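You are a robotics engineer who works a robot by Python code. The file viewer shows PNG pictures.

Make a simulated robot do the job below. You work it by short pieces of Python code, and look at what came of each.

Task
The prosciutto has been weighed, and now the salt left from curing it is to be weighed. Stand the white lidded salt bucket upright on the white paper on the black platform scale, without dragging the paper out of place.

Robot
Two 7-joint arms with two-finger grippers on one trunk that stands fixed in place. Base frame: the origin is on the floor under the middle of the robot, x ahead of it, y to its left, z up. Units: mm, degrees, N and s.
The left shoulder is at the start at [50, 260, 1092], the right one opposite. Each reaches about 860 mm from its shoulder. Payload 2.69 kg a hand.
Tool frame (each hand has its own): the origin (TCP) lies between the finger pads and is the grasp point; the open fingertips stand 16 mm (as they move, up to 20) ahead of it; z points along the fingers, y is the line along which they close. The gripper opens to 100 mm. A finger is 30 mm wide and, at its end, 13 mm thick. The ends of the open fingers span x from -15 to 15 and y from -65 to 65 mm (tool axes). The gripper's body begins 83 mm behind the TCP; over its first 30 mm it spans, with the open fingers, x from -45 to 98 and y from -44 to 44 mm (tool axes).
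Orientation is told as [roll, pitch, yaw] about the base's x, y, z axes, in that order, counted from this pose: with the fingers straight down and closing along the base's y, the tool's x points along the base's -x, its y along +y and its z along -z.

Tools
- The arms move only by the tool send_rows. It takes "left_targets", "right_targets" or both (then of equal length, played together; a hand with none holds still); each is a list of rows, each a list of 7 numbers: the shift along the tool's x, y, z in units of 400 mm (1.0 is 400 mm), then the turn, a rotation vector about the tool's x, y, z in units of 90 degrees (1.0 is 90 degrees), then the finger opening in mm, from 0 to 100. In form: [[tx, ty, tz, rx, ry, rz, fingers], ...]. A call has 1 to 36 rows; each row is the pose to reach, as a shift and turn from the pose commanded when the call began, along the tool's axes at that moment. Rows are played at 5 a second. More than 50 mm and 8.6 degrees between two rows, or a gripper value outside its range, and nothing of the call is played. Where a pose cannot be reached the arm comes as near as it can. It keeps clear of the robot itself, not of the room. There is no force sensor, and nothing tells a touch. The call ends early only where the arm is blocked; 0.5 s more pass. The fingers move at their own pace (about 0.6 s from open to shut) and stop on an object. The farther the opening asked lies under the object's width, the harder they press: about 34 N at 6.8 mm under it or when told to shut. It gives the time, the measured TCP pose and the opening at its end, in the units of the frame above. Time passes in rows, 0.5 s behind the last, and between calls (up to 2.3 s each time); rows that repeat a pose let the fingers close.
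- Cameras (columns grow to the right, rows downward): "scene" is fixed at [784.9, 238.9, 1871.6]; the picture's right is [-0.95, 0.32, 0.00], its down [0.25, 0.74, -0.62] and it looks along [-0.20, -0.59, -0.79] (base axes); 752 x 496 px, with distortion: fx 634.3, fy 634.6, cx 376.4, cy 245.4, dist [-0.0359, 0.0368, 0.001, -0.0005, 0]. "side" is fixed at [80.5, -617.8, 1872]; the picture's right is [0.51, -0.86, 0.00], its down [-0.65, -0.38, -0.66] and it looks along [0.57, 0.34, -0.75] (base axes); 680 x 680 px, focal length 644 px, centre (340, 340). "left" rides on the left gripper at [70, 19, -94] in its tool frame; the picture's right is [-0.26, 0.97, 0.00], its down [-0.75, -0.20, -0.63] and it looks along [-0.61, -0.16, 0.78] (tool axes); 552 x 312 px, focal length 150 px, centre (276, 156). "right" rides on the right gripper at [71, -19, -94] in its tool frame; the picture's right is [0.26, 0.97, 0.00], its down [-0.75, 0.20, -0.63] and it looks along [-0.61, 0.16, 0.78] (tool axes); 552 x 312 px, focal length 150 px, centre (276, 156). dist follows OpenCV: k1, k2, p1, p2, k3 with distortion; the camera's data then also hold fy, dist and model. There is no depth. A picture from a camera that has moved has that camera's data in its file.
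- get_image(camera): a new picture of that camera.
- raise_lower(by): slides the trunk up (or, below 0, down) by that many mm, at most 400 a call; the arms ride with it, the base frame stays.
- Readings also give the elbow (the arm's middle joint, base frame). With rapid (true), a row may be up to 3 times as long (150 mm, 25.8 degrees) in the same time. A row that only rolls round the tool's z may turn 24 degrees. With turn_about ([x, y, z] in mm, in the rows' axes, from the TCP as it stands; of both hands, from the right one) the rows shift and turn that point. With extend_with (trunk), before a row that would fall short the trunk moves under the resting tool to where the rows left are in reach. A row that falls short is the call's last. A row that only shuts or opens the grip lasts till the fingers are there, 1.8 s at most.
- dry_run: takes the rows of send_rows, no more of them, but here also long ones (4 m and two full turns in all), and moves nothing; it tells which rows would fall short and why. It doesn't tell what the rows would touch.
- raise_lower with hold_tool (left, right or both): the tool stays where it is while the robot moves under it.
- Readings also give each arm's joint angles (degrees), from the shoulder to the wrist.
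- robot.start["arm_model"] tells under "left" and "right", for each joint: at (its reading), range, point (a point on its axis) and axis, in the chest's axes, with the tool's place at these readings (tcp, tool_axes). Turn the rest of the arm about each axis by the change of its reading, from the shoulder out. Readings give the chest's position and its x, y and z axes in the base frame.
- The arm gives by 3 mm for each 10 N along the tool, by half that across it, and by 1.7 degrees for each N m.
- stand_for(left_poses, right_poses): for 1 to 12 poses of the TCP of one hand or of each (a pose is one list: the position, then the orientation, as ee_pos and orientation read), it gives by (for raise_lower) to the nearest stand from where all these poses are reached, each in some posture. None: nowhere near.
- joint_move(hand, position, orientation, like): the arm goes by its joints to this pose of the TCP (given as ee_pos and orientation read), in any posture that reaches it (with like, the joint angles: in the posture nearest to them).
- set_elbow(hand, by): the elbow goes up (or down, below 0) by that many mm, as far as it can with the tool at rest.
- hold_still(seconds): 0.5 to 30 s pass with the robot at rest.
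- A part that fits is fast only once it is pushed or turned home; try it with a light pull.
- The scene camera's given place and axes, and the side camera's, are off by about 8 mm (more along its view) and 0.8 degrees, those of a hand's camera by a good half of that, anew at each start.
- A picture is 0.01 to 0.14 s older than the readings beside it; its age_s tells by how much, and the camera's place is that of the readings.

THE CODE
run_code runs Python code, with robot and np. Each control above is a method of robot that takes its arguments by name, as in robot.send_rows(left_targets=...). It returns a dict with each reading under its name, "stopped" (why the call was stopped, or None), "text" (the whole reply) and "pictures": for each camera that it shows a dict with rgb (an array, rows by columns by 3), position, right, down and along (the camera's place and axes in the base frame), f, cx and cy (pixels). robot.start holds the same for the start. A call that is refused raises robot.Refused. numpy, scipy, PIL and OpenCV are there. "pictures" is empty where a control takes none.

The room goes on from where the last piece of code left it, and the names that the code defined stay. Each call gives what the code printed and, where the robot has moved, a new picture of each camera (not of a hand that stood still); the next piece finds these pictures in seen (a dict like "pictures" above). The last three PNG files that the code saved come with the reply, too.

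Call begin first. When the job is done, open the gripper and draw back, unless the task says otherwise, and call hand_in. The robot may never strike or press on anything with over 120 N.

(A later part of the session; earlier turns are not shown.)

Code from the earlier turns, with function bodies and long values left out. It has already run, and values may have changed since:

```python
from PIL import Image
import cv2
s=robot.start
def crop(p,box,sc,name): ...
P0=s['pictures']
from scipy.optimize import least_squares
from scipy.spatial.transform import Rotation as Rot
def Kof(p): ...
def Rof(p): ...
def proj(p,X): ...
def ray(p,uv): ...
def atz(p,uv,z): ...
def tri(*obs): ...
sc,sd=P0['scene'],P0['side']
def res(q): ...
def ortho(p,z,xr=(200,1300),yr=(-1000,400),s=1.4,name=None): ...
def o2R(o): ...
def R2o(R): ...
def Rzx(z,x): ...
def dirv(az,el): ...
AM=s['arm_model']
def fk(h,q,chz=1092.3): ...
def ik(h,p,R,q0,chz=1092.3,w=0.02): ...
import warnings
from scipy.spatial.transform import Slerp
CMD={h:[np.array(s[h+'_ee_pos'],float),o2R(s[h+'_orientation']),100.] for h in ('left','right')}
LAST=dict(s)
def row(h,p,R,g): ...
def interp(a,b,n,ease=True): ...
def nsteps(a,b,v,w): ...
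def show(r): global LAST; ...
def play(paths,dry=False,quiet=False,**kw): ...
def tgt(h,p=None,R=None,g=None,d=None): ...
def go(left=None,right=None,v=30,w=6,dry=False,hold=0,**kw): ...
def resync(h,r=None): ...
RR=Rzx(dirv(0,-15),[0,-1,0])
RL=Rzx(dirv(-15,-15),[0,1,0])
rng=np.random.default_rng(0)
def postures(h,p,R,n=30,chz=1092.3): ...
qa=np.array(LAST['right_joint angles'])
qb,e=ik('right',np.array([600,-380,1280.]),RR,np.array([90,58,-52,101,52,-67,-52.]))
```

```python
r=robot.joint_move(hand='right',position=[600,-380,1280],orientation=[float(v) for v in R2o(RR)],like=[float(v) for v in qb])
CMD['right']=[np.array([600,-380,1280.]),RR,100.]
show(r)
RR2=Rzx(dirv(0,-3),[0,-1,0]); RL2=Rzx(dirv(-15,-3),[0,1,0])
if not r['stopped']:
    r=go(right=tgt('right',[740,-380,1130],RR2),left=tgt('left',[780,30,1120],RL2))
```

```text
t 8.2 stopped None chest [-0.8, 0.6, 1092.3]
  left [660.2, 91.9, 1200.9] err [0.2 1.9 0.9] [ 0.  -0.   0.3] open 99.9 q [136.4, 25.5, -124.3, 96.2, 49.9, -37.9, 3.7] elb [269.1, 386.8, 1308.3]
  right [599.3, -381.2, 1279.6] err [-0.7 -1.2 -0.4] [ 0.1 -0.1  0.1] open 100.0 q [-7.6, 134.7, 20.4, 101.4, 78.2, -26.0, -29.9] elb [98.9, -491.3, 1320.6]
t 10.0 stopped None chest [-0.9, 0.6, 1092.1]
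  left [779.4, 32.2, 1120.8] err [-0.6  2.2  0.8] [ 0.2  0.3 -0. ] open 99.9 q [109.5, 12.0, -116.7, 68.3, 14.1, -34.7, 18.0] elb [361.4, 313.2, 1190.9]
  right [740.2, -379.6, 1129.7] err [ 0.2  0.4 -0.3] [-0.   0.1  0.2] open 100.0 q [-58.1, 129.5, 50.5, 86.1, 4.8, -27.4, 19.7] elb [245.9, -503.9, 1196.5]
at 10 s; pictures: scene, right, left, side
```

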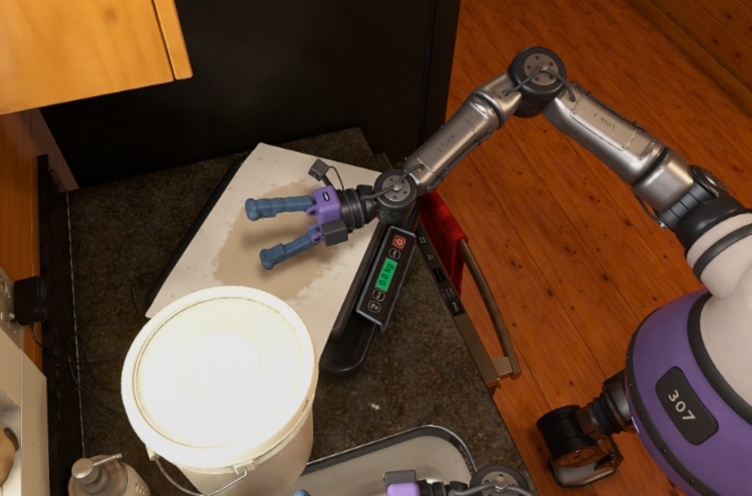

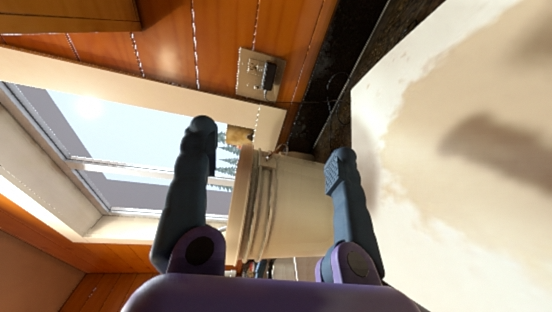

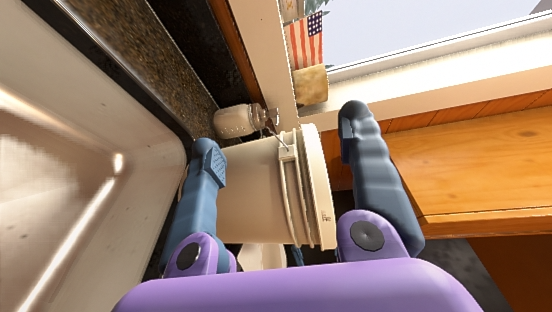

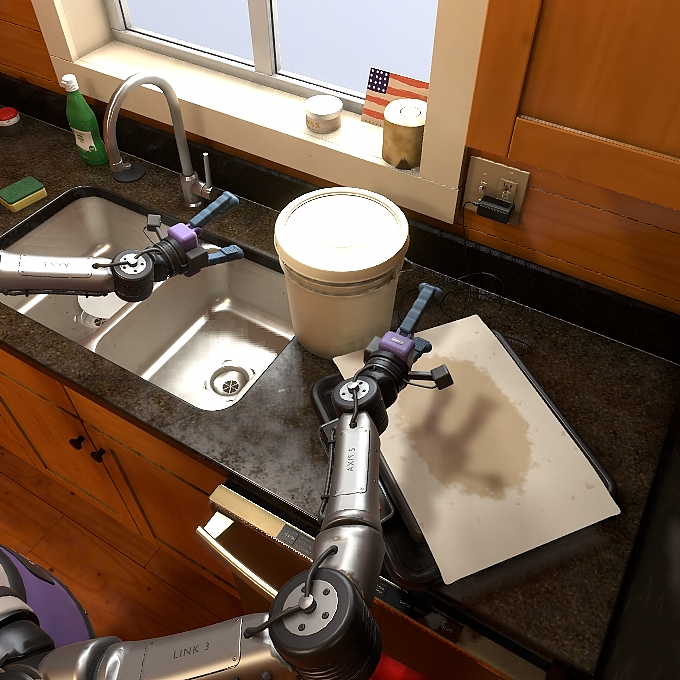

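```python
P1=dict(seen)
def crop(p,box,sc,name,g=1.0):
    a=p['rgb'] if isinstance(p,dict) else p
    a=(255*(a/255.)**g).astype(np.uint8)
    im=Image.fromarray(a).crop(box)
    im=im.resize((int(im.width*sc),int(im.height*sc)),Image.BICUBIC); im.save(name)
crop(P1['right'],(215,120,355,270),7,'a.png',0.8)
crop(P1['left'],(200,90,350,260),6,'b.png',0.8)
```

```text
at 10 s; pictures: a.png, b.png
```

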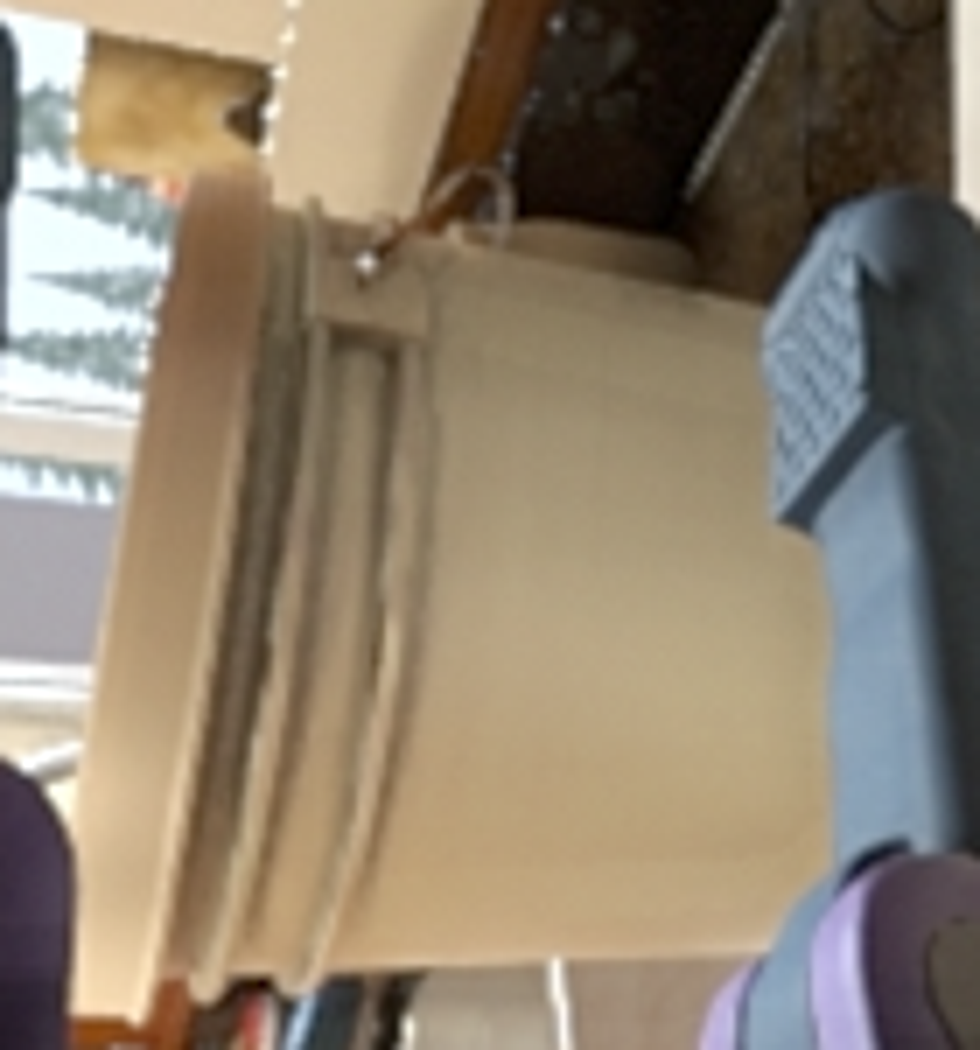

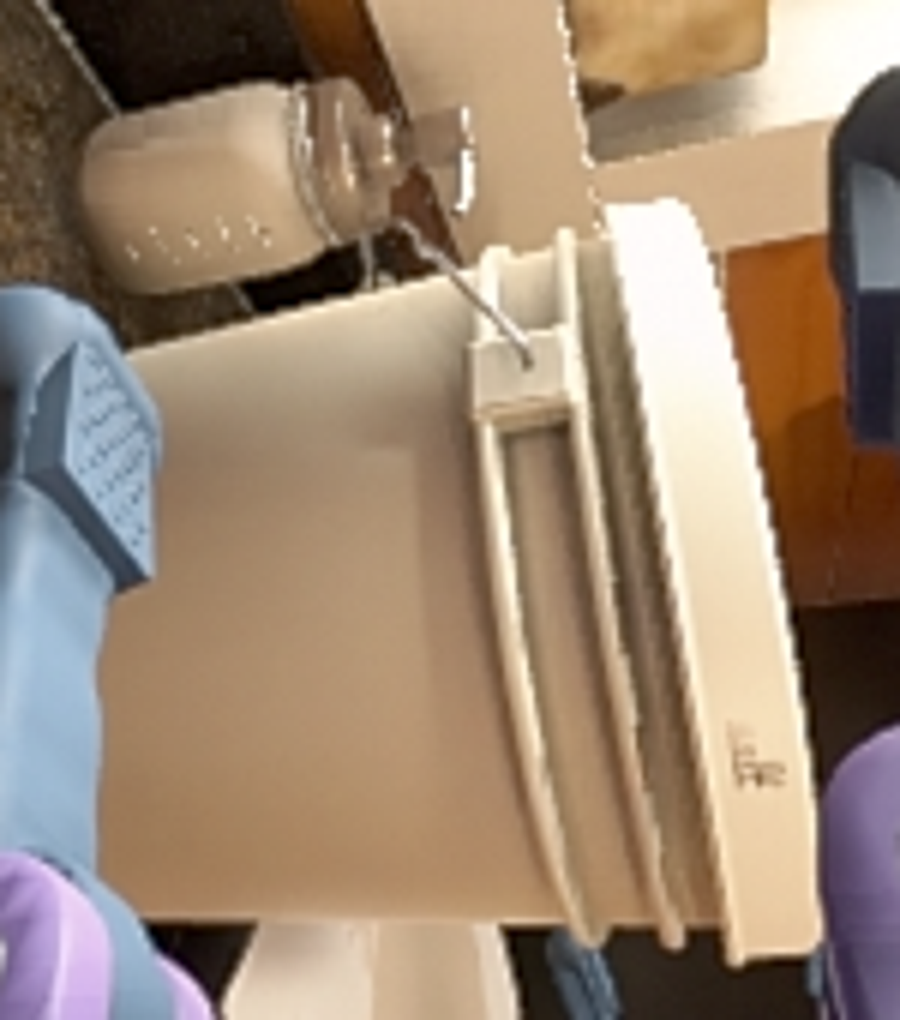

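```python
L1,R1=P1['left'],P1['right']
def cp(box,scl,pts): return np.array(pts,float)/scl+np.array(box[:2])-0.5
cl=lambda pts:cp((200,90),6,pts); cr=lambda pts:cp((215,120),7,pts); cs=lambda pts:cp((50,400),4.5,pts)
print('left bend',tri((L1,cl((528,352))),(sc,cs((885,337)))))
print('left hole',tri((L1,cl((530,366))),(sc,cs((880,308)))))
print('right bend',tri((R1,cr((367,258))),(sd,cp((240,160),4.5,(722,503))),(P0['right'],(233.5,229.3))))
print('pump',tri((L1,cl((465,150))),(sc,cs((145,305)))))
def circ(c,r,z,n=360):
    a=np.linspace(0,2*np.pi,n);return np.stack([c[0]+r*np.cos(a),c[1]+r*np.sin(a),np.full(n,z)],1)
def dcurve(p,X,pts):
    u=proj(p,X);a=u[:-1];b=u[1:];out=[]
    for q in pts:
        d=b-a;t=np.clip(((q-a)*d).sum(1)/((d*d).sum(1)+1e-9),0,1);e=q-(a+d*t[:,None]);i=np.argmin((e*e).sum(1))
        out.append(np.sign(d[i,0]*e[i,1]-d[i,1]*e[i,0])*np.linalg.norm(e[i]))
    return np.array(out)
feat={'lidtop':[(L1,cl([(693,210),(745,420),(785,620),(810,800),(820,945)])),(R1,cr([(190,178),(160,310),(125,520),(95,720),(75,880)]))],
'lidbot':[(L1,cl([(605,207),(620,290),(650,450),(690,680),(720,880),(728,962)])),(R1,cr([(272,185),(255,360),(228,570),(190,780),(145,1020)]))],
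'rib1':[(L1,cl([(563,235),(570,330),(585,470),(615,660),(650,840),(675,942)])),(R1,cr([(313,205),(318,340),(300,560),(262,770),(208,995)]))],
'rib2':[(L1,cl([(488,252),(480,340),(488,470),(515,670),(555,850),(592,942)])),(R1,cr([(420,350),(410,520),(385,700),(350,850),(305,990)]))]}
def res(q):
    r=[]
    for i,k in enumerate(feat):
        for p,pts in feat[k]: r+=list(dcurve(p,circ(q[:2],q[2+2*i],q[3+2*i]),pts))
    return np.array(r)
o=least_squares(res,[850,-171,118,1157,119,1135,114,1120,114,1100]);print(o.x.round(1),o.fun.round(1))
BC=o.x[:2];BF=o.x
def overlay(p,curves,box,scl,name,g=0.8):
    a=(255*(p['rgb']/255.)**g).astype(np.uint8)
    im=Image.fromarray(a).crop(box);im=np.array(im.resize((int(im.width*scl),int(im.height*scl)),Image.BICUBIC))
    for i,X in enumerate(curves):
        X=np.atleast_2d(X);X=X[(X-p['position'])@p['along']>5]
        if len(X)==0: continue
        u=(proj(p,X)+0.5-np.array(box[:2]))*scl
        col=[(255,0,0),(0,255,0),(0,0,255),(255,0,255),(0,255,255),(255,255,0)][i%6]
        for a in u:
            if np.abs(a).max()<5000: cv2.circle(im,(int(a[0]),int(a[1])),1 if len(u)>20 else 3,col,-1)
    Image.fromarray(im).save(name)
cur=[circ(BC,BF[2+2*i],BF[3+2*i],120) for i in range(4)]+[circ(BC,97,912,120),circ(BC,108,1095,120)]
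overlay(L1,cur,(160,90,350,260),5,'a.png');overlay(R1,cur,(215,120,380,270),6,'b.png');overlay(sd,cur,(240,160,460,400),4,'c.png')
```

```text
left bend (array([ 848.8,  -47.7, 1117.7]), [2.0, 2.0])
left hole (array([ 849.2,  -55.3, 1117.1]), [1.1, 1.1])
right bend (array([ 843.2, -287.9, 1113.2]), [2.2, 2.0, 1.6])
pump (array([1045.5, -136.8, 1081.3]), [2.5, 2.5])
[ 847.  -179.9  134.6 1164.7  184.7 1143.2  127.6 1127.9  120.5 1103.6] [-0.1 -0.2 -0.6 -0.2  0.9 -0.3  1.1  1.  -0.  -1.8  0.3 -0.  -0.1  0.4
  0.1 -0.2 -1.   0.1  0.8  0.3 -0.2 -0.4 -0.5 -0.4 -0.8 -1.5 -1.2 -2.
  0.3  1.8  1.3  1.1  0.7  0.1 -0.3 -0.9 -1.7 -2.1 -0.3  0.2  0.3 -0.2
  1.4]
at 10 s; pictures: a.png, b.png, c.png
```

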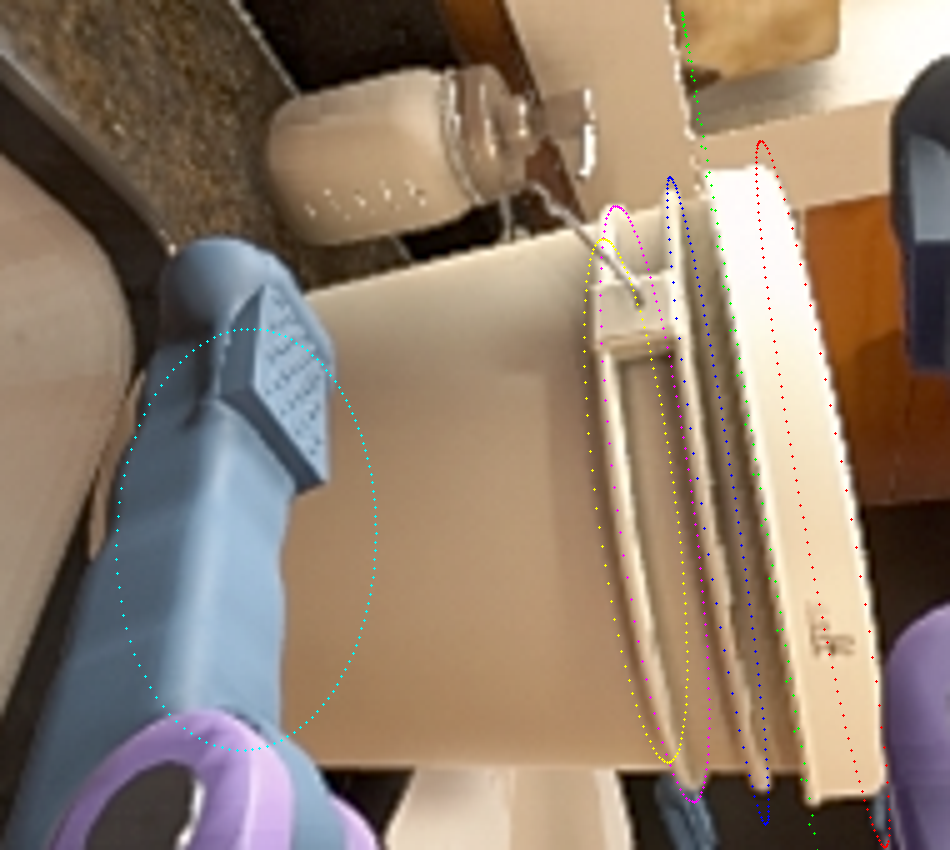

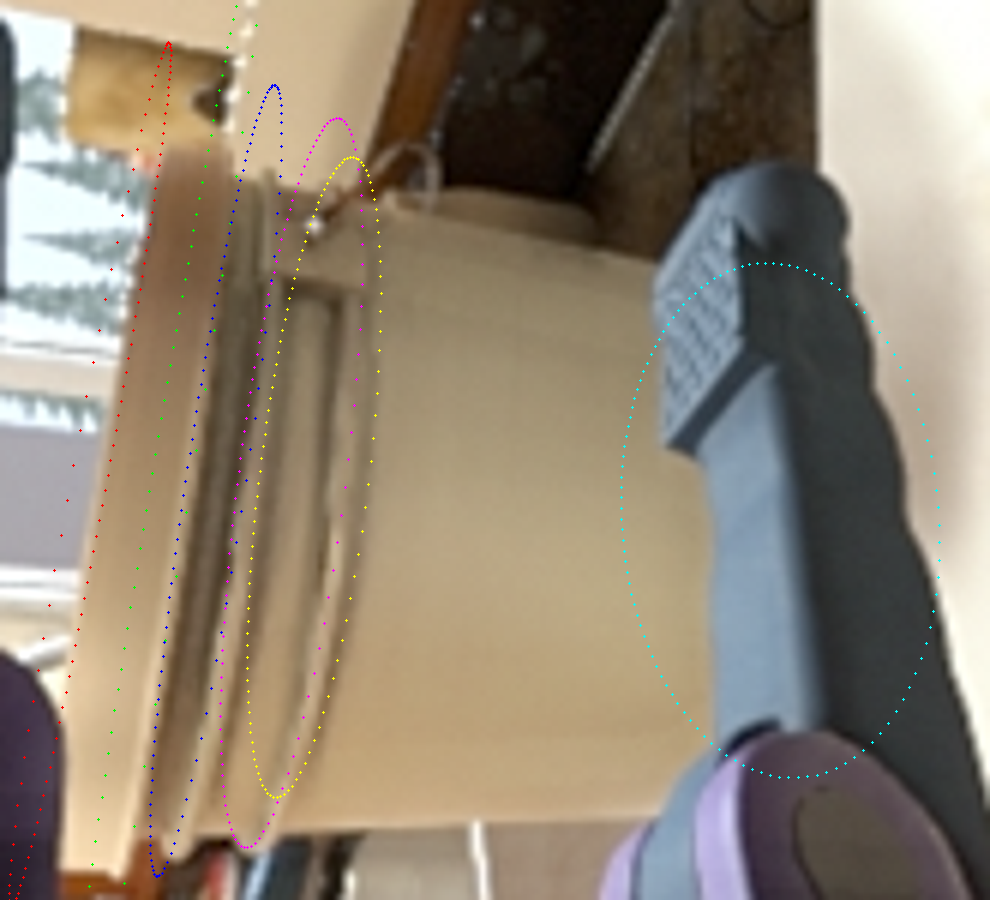

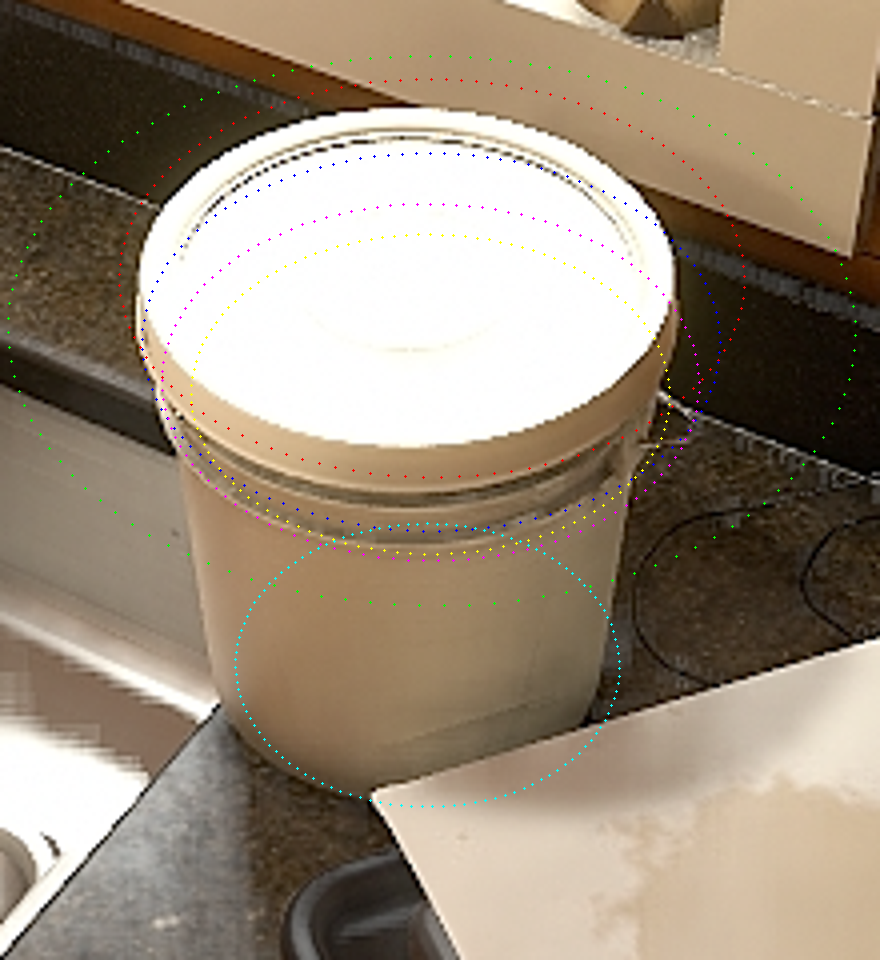

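```python
def jpath(h,qa,qb):
    ps=[fk(h,qa+(qb-qa)*t) for t in np.linspace(0,1,9)]
    for a,b,c in ps: print(a.round(),'elb',c[3].round(),'wr',c[5].round())
pm=np.array([540,-440,1180.]);Rm=RR2
qa=np.array(LAST['right_joint angles'])
q1,e=ik('right',pm,Rm,qa);print(q1.round(),e)
q2,e=ik('right',pm,Rm,np.array([110,75,-90,110,20,-30,0.]));print(q2.round(),e)
jpath('right',q1,q2)
# left reach probes
def probe(h,p,R):
    r=robot.dry_run(**{h+'_targets':[row(h,*x) for x in interp(CMD[h],[np.array(p,float),R,100],12,False)]});print(np.round(p),r['text'][:330])
for d in (490,505,515,525):
    u=dirv(-54,0);p=np.array([354,132,1092])+d*u
    probe('left',p,Rzx(u,dirv(36,0)))
for d in (825,835,845,853):
    u=dirv(-22,0);p=np.array([49,261,1080])+d*u
    probe('left',p,Rzx(u,dirv(68,0)))
```

```text
[-45.  90.  64. 122.  38. -38. -32.] 0.027343654498979443
[109.  90. -90. 122.  38. -38. -32.] 0.014804037131768862
[ 540. -440. 1180.] elb [  67. -589. 1098.] wr [ 335. -440. 1191.]
[ 540. -439. 1180.] elb [  68. -589. 1098.] wr [ 336. -440. 1191.]
[ 540. -439. 1180.] elb [  68. -589. 1098.] wr [ 336. -439. 1191.]
[ 541. -438. 1180.] elb [  68. -589. 1098.] wr [ 336. -439. 1191.]
[ 541. -438. 1180.] elb [  68. -589. 1099.] wr [ 336. -439. 1191.]
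[ 540. -439. 1180.] elb [  68. -589. 1099.] wr [ 336. -439. 1191.]
[ 540. -439. 1180.] elb [  68. -589. 1099.] wr [ 336. -439. 1191.]
[ 540. -440. 1180.] elb [  67. -589. 1099.] wr [ 335. -440. 1191.]
[ 540. -440. 1180.] elb [  67. -589. 1098.] wr [ 335. -440. 1191.]
[ 642. -264. 1092.] every row is in reach
[ 651. -277. 1092.] every row is in reach
[ 657. -285. 1092.] every row is in reach
[ 663. -293. 1092.] every row is in reach
[ 814.  -48. 1080.] every row is in reach
[ 823.  -52. 1080.] every row is in reach
[ 832.  -56. 1080.] every row is in reach
[ 840.  -59. 1080.] every row is in reach
at 10 s; pictures: scene, side
```

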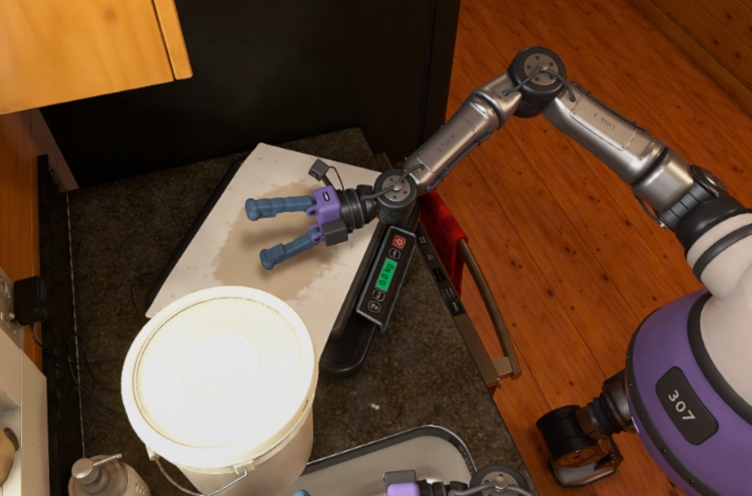

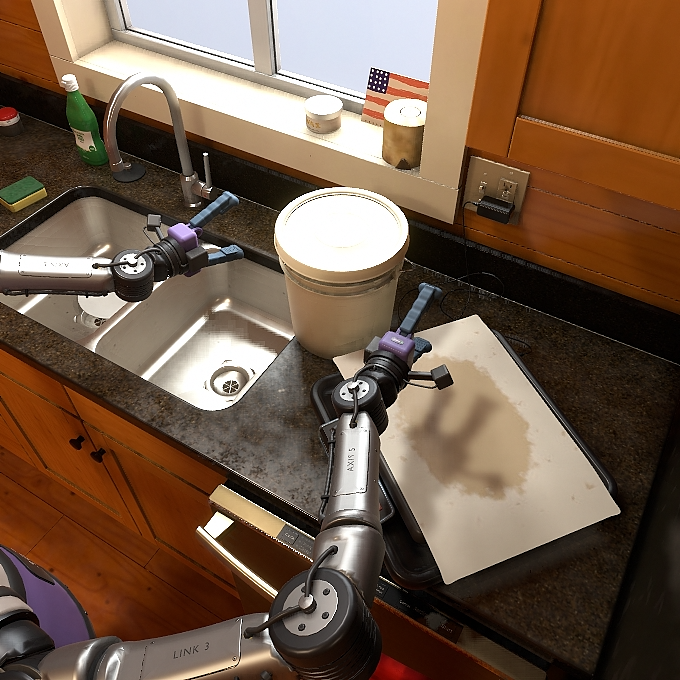

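```python
r=go(right=tgt('right',pm,Rm))
r=robot.joint_move(hand='right',position=[float(v) for v in pm],orientation=[float(v) for v in R2o(Rm)],like=[float(v) for v in q2])
print(r['text']);show(r)
```

```text
t 12.0 stopped None chest [-0.8, 0.8, 1092.1]
  left [778.5, 33.2, 1120.5] err [-1.5  3.2  0.5] [ 0.2  0.3 -0. ] open 99.9 q [109.5, 12.0, -116.7, 68.3, 14.1, -34.7, 17.9] elb [361.4, 313.2, 1190.9]
  right [540.4, -437.5, 1180.9] err [0.4 2.5 0.9] [-0.1  0.1  0.2] open 100.0 q [-6.9, 89.5, 26.4, 121.8, 38.5, -38.1, -32.3] elb [69.0, -591.5, 1095.3]
clock: 16.1
left_ee_pos: [778.3, 33.7, 1121.7]
left_orientation: [86.7, -0.7, -105.0]
left_opening: 99.9
left_joint angles: [109.5, 11.9, -116.7, 68.3, 14.2, -34.7, 17.9]
left_elbow: [361.4, 313.2, 1190.9]
right_ee_pos: [540.2, -440.5, 1180.6]
right_orientation: [-86.9, 0.0, 90.2]
right_opening: 100.0
right_joint angles: [-6.9, 89.4, 26.3, 121.6, 38.5, -38.0, -32.5]
right_elbow: [70.5, -589.9, 1097.5]
trunk travel left (down, up): [-150.0, 173.0]
chest position: [-0.8, 0.6, 1092.1]
chest axes: [[1.0, 0.0, 0.0], [0.0, 1.0, 0.0], [0.0, 0.0, 1.0]]
t 16.1 stopped None chest [-0.8, 0.6, 1092.1]
  left [778.3, 33.7, 1121.7] err [-1.7  3.7  1.7] [ 0.2  0.3 -0. ] open 99.9 q [109.5, 11.9, -116.7, 68.3, 14.2, -34.7, 17.9] elb [361.4, 313.2, 1190.9]
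  right [540.2, -440.5, 1180.6] err [ 0.2 -0.5  0.6] [-0.   0.1  0.2] open 100.0 q [-6.9, 89.4, 26.3, 121.6, 38.5, -38.0, -32.5] elb [70.5, -589.9, 1097.5]
at 16 s; pictures: scene, right, side
```

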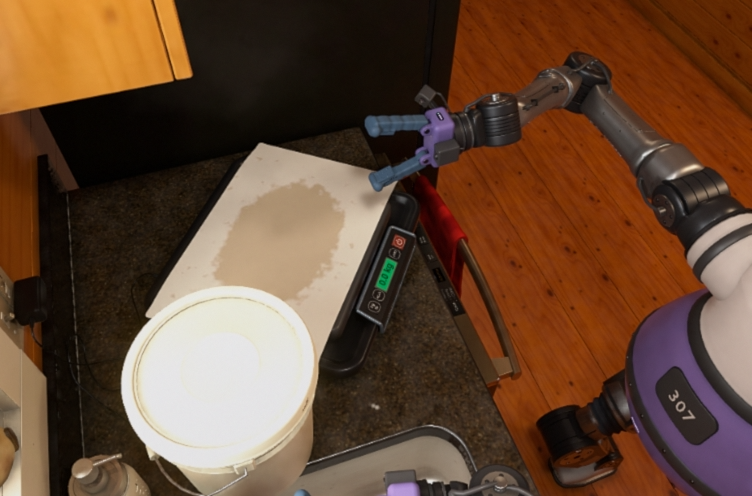

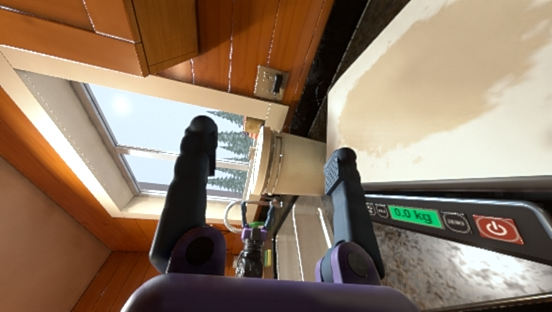

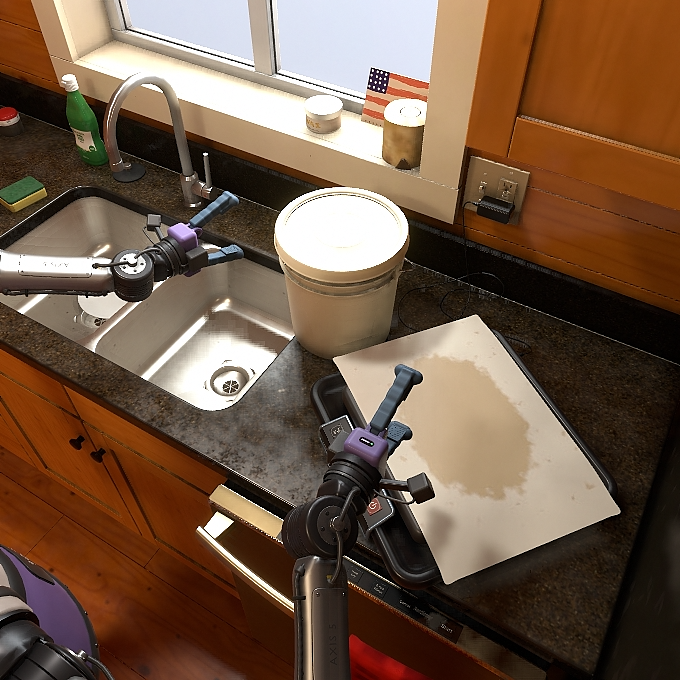

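```python
P2=dict(seen)
qa=np.array(LAST['right_joint angles'])
p3=np.array([680,-400,1200.])
q3,e=ik('right',p3,Rm,np.array([100,55,-85,90,20,-30,-20.]));print(q3.round(),e)
jpath('right',qa,q3)
try:
    r=robot.joint_move(hand='right',position=[float(v) for v in p3],orientation=[float(v) for v in R2o(Rm)],like=[float(v) for v in q3])
    CMD['right']=[p3,Rm,100.];show(r)
except robot.Refused as e: print('refused',e)
```

```text
[104.  65. -88.  96.  33. -36. -28.] 0.006199408538504988
[ 539. -440. 1180.] elb [  68. -589. 1096.] wr [ 335. -440. 1191.]
[ 549. -466. 1169.] elb [  71. -589. 1078.] wr [ 345. -458. 1181.]
[ 564. -479. 1157.] elb [  82. -587. 1062.] wr [ 359. -468. 1170.]
[ 583. -478. 1148.] elb [ 100. -584. 1052.] wr [ 379. -469. 1162.]
[ 605. -467. 1143.] elb [ 123. -579. 1050.] wr [ 401. -461. 1159.]
[ 628. -448. 1146.] elb [ 148. -573. 1056.] wr [ 424. -447. 1162.]
[ 649. -426. 1156.] elb [ 172. -566. 1073.] wr [ 445. -429. 1172.]
[ 667. -409. 1174.] elb [ 191. -558. 1098.] wr [ 463. -413. 1188.]
[ 680. -400. 1200.] elb [ 203. -549. 1132.] wr [ 475. -400. 1211.]
t 20.6 stopped None chest [0.1, 0.0, 1096.2]
  left [779.5, 33.0, 1119.8] err [-0.5  3.  -0.2] [0.2 0.2 0.2] open 99.9 q [108.6, 12.1, -116.3, 68.3, 12.8, -35.1, 18.5] elb [362.4, 310.7, 1191.4]
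  right [680.4, -400.9, 1198.8] err [ 0.4 -0.9 -1.2] [0.3 0.  0.1] open 100.0 q [104.6, 65.2, -89.6, 96.7, 32.0, -35.7, -26.7] elb [204.5, -551.8, 1134.7]
at 21 s; pictures: scene, right, side
```

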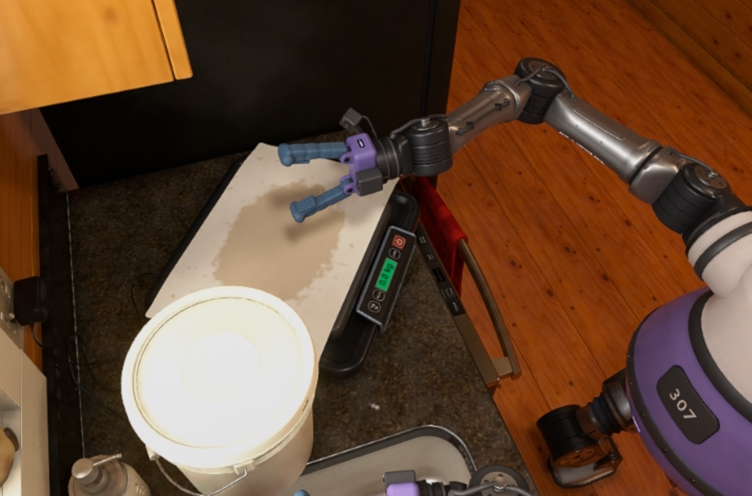

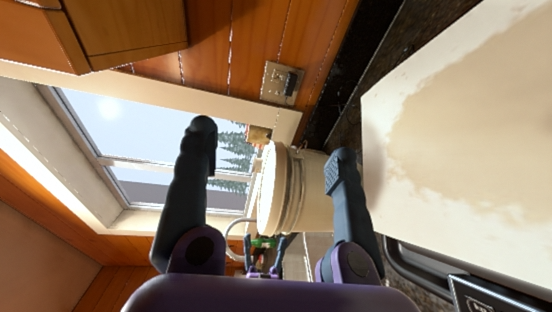

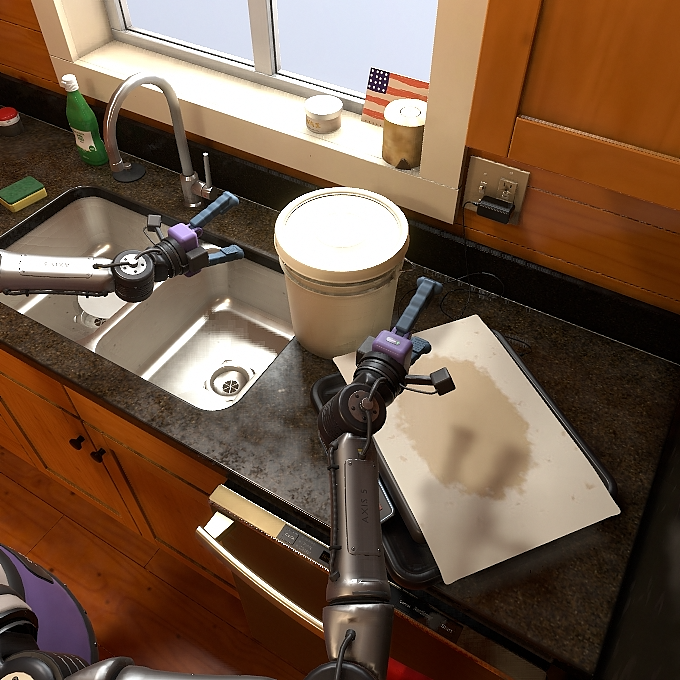

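```python
P3=dict(seen)
r=go(right=tgt('right',[860,-385,1110],Rzx(dirv(-3,0),[0,-1,0])),left=tgt('left',[850,20,1090],Rzx(dirv(-15,0),[0,1,0])))
P4={k:robot.get_image(camera=k)['pictures'][k] for k in ('left','right','scene','side')}
crop(P4['right'],(200,100,380,290),5.5,'a.png',0.8)
crop(P4['left'],(190,90,370,280),5.5,'b.png',0.8)
crop(P4['side'],(380,220,500,360),7,'c.png',0.7)
```

```text
t 22.6 stopped None chest [-0.1, 0.1, 1096.2]
  left [851.2, 22.8, 1090.8] err [1.2 2.8 0.8] [0.  0.1 0. ] open 99.9 q [96.4, -0.5, -112.1, 36.4, 1.3, -20.6, 21.9] elb [379.4, 240.2, 1125.9]
  right [861.3, -386.3, 1109.5] err [ 1.3 -1.3 -0.5] [ 0.1 -0.   0.2] open 100.0 q [87.9, 32.5, -81.2, 44.4, 8.7, -14.9, -15.8] elb [340.8, -422.0, 1090.0]
at 23 s; pictures: scene, right, left, side, a.png, b.png, c.png
```

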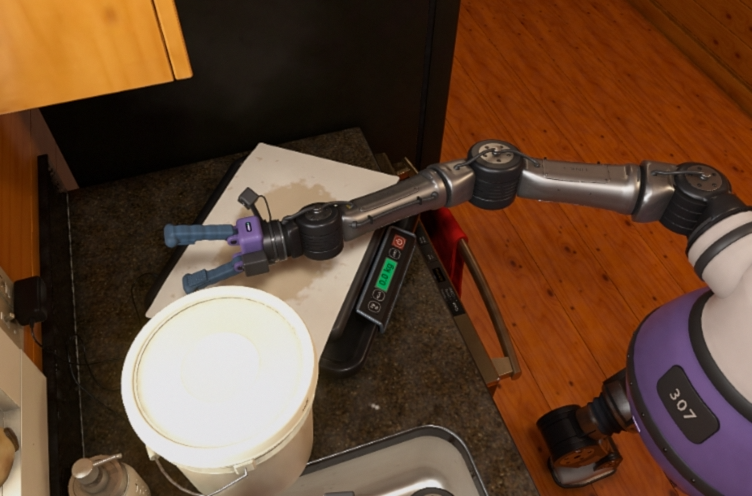

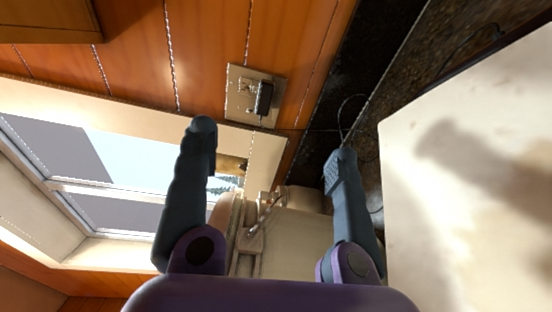

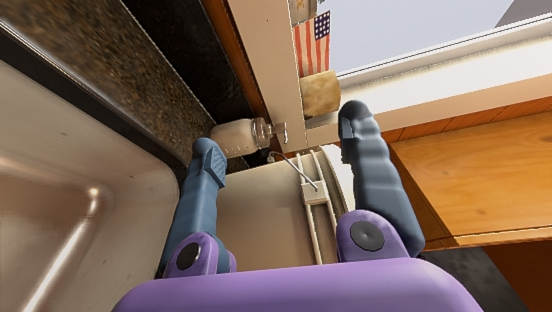

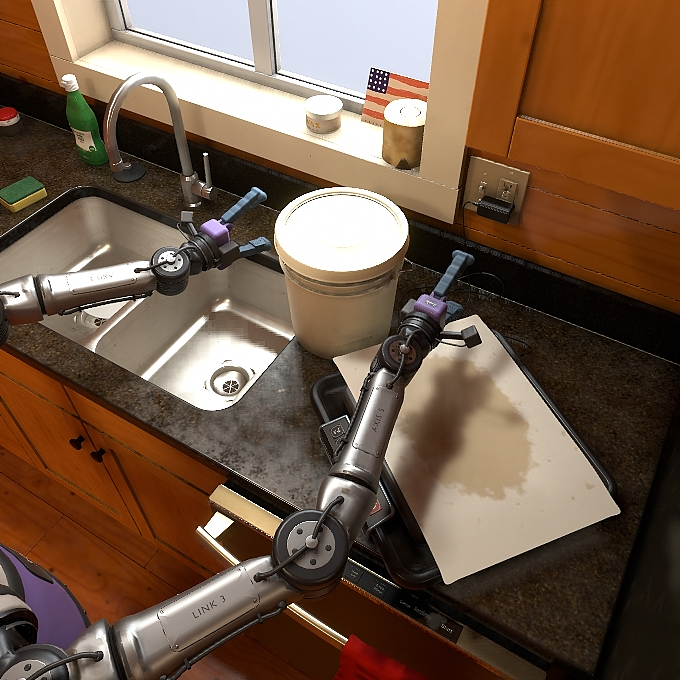

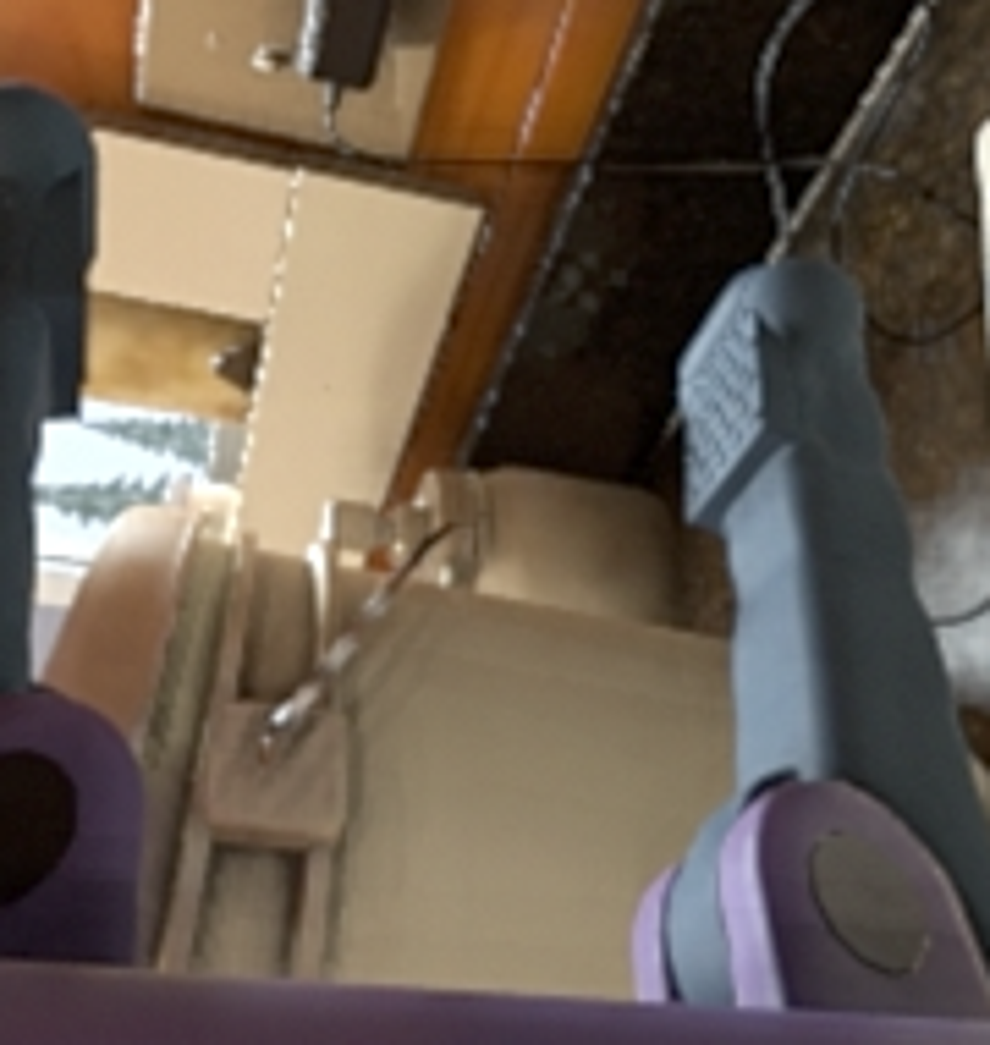

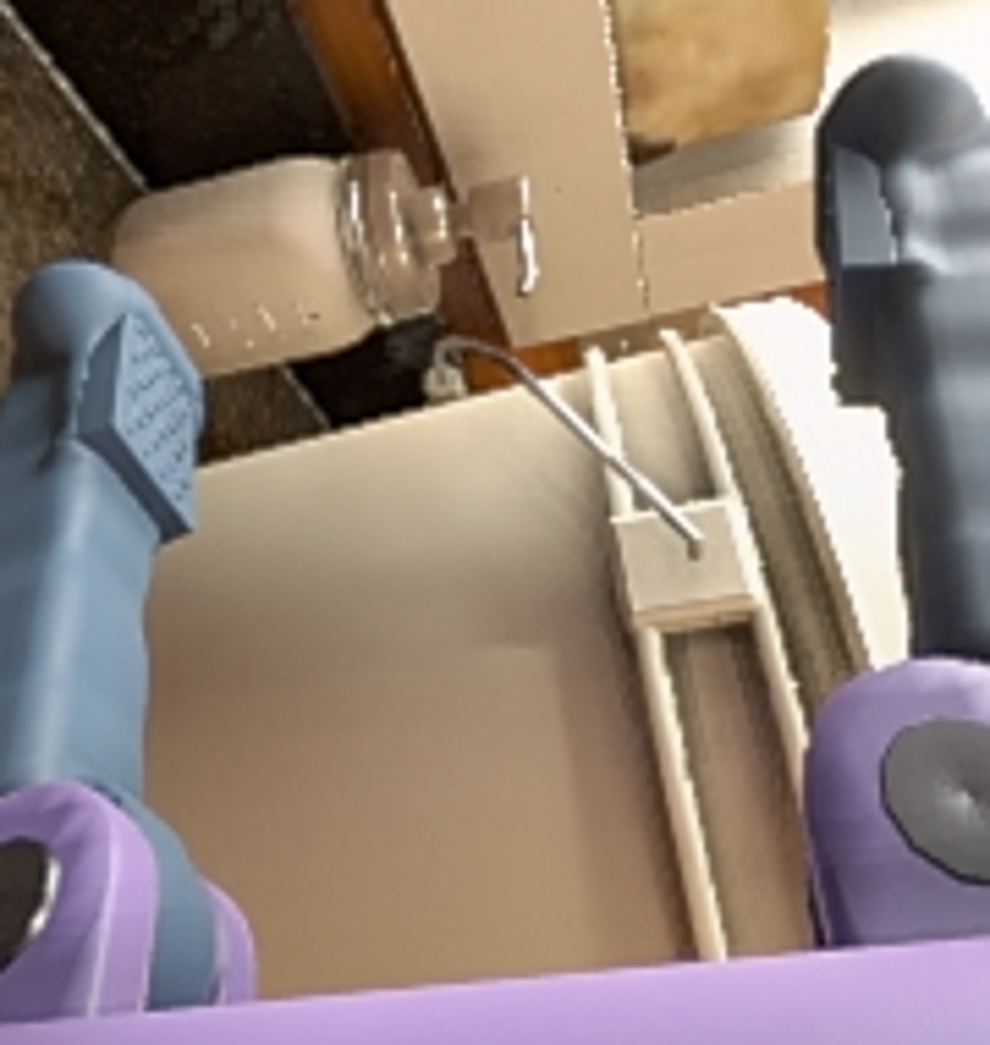

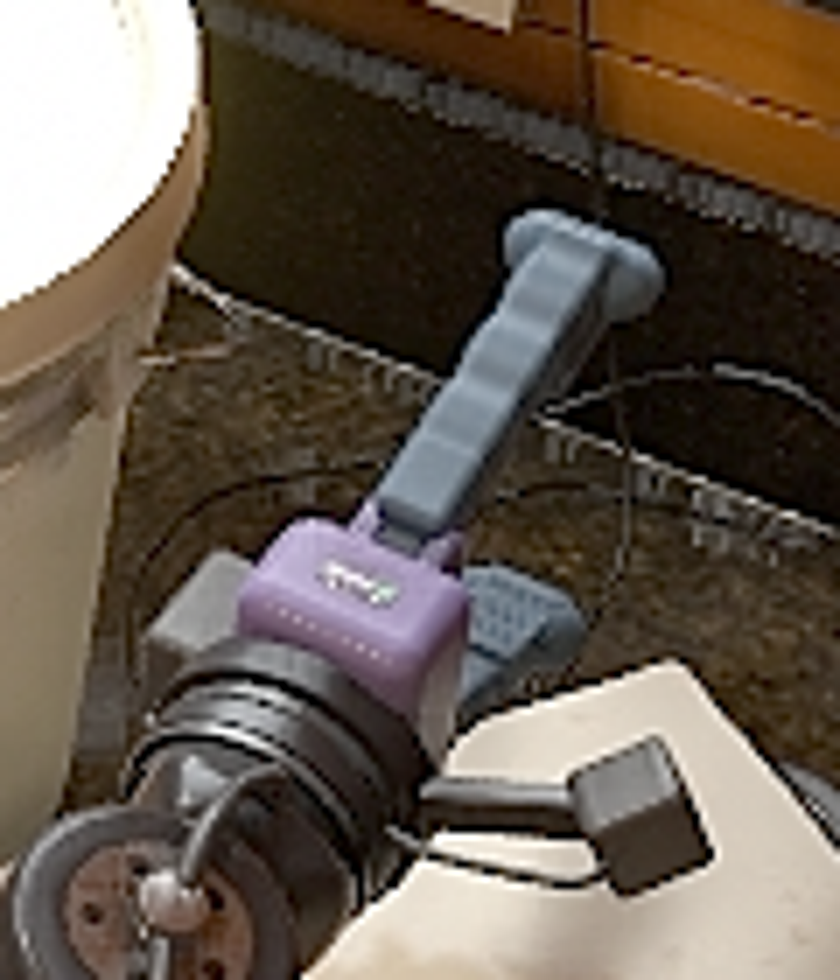

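```python
def sheet(items,name,cols=2):
    ims=[]
    for p,box,scl in items:
        a=(255*(p['rgb']/255.)**0.8).astype(np.uint8)
        im=np.array(Image.fromarray(a).crop(box).resize((int((box[2]-box[0])*scl),int((box[3]-box[1])*scl)),Image.BICUBIC))
        for x in range((box[0]+9)//10*10,box[2],10):
            u=int((x+.5-box[0])*scl);cv2.line(im,(u,0),(u,6),(0,255,0),1)
            if x%20==0: cv2.putText(im,str(x),(u-12,18),0,0.4,(0,255,0),1)
        for y in range((box[1]+9)//10*10,box[3],10):
            u=int((y+.5-box[1])*scl);cv2.line(im,(0,u),(6,u),(0,255,0),1)
            if y%20==0: cv2.putText(im,str(y),(8,u+4),0,0.4,(0,255,0),1)
        ims.append(im)
    H=max(i.shape[0] for i in ims);W=max(i.shape[1] for i in ims);rows=(len(ims)+cols-1)//cols
    out=np.zeros((H*rows,W*cols,3),np.uint8)
    for k,i in enumerate(ims): out[k//cols*H:k//cols*H+i.shape[0],k%cols*W:k%cols*W+i.shape[1]]=i
    Image.fromarray(out).save(name)
crop(P3['right'],(230,50,400,250),5,'a.png',0.8)
crop(P4['scene'],(140,180,340,320),5,'b.png',0.8)
crop(P4['side'],(180,140,540,380),3.5,'c.png',0.8)
```

```text
at 23 s; pictures: a.png, b.png, c.png
```

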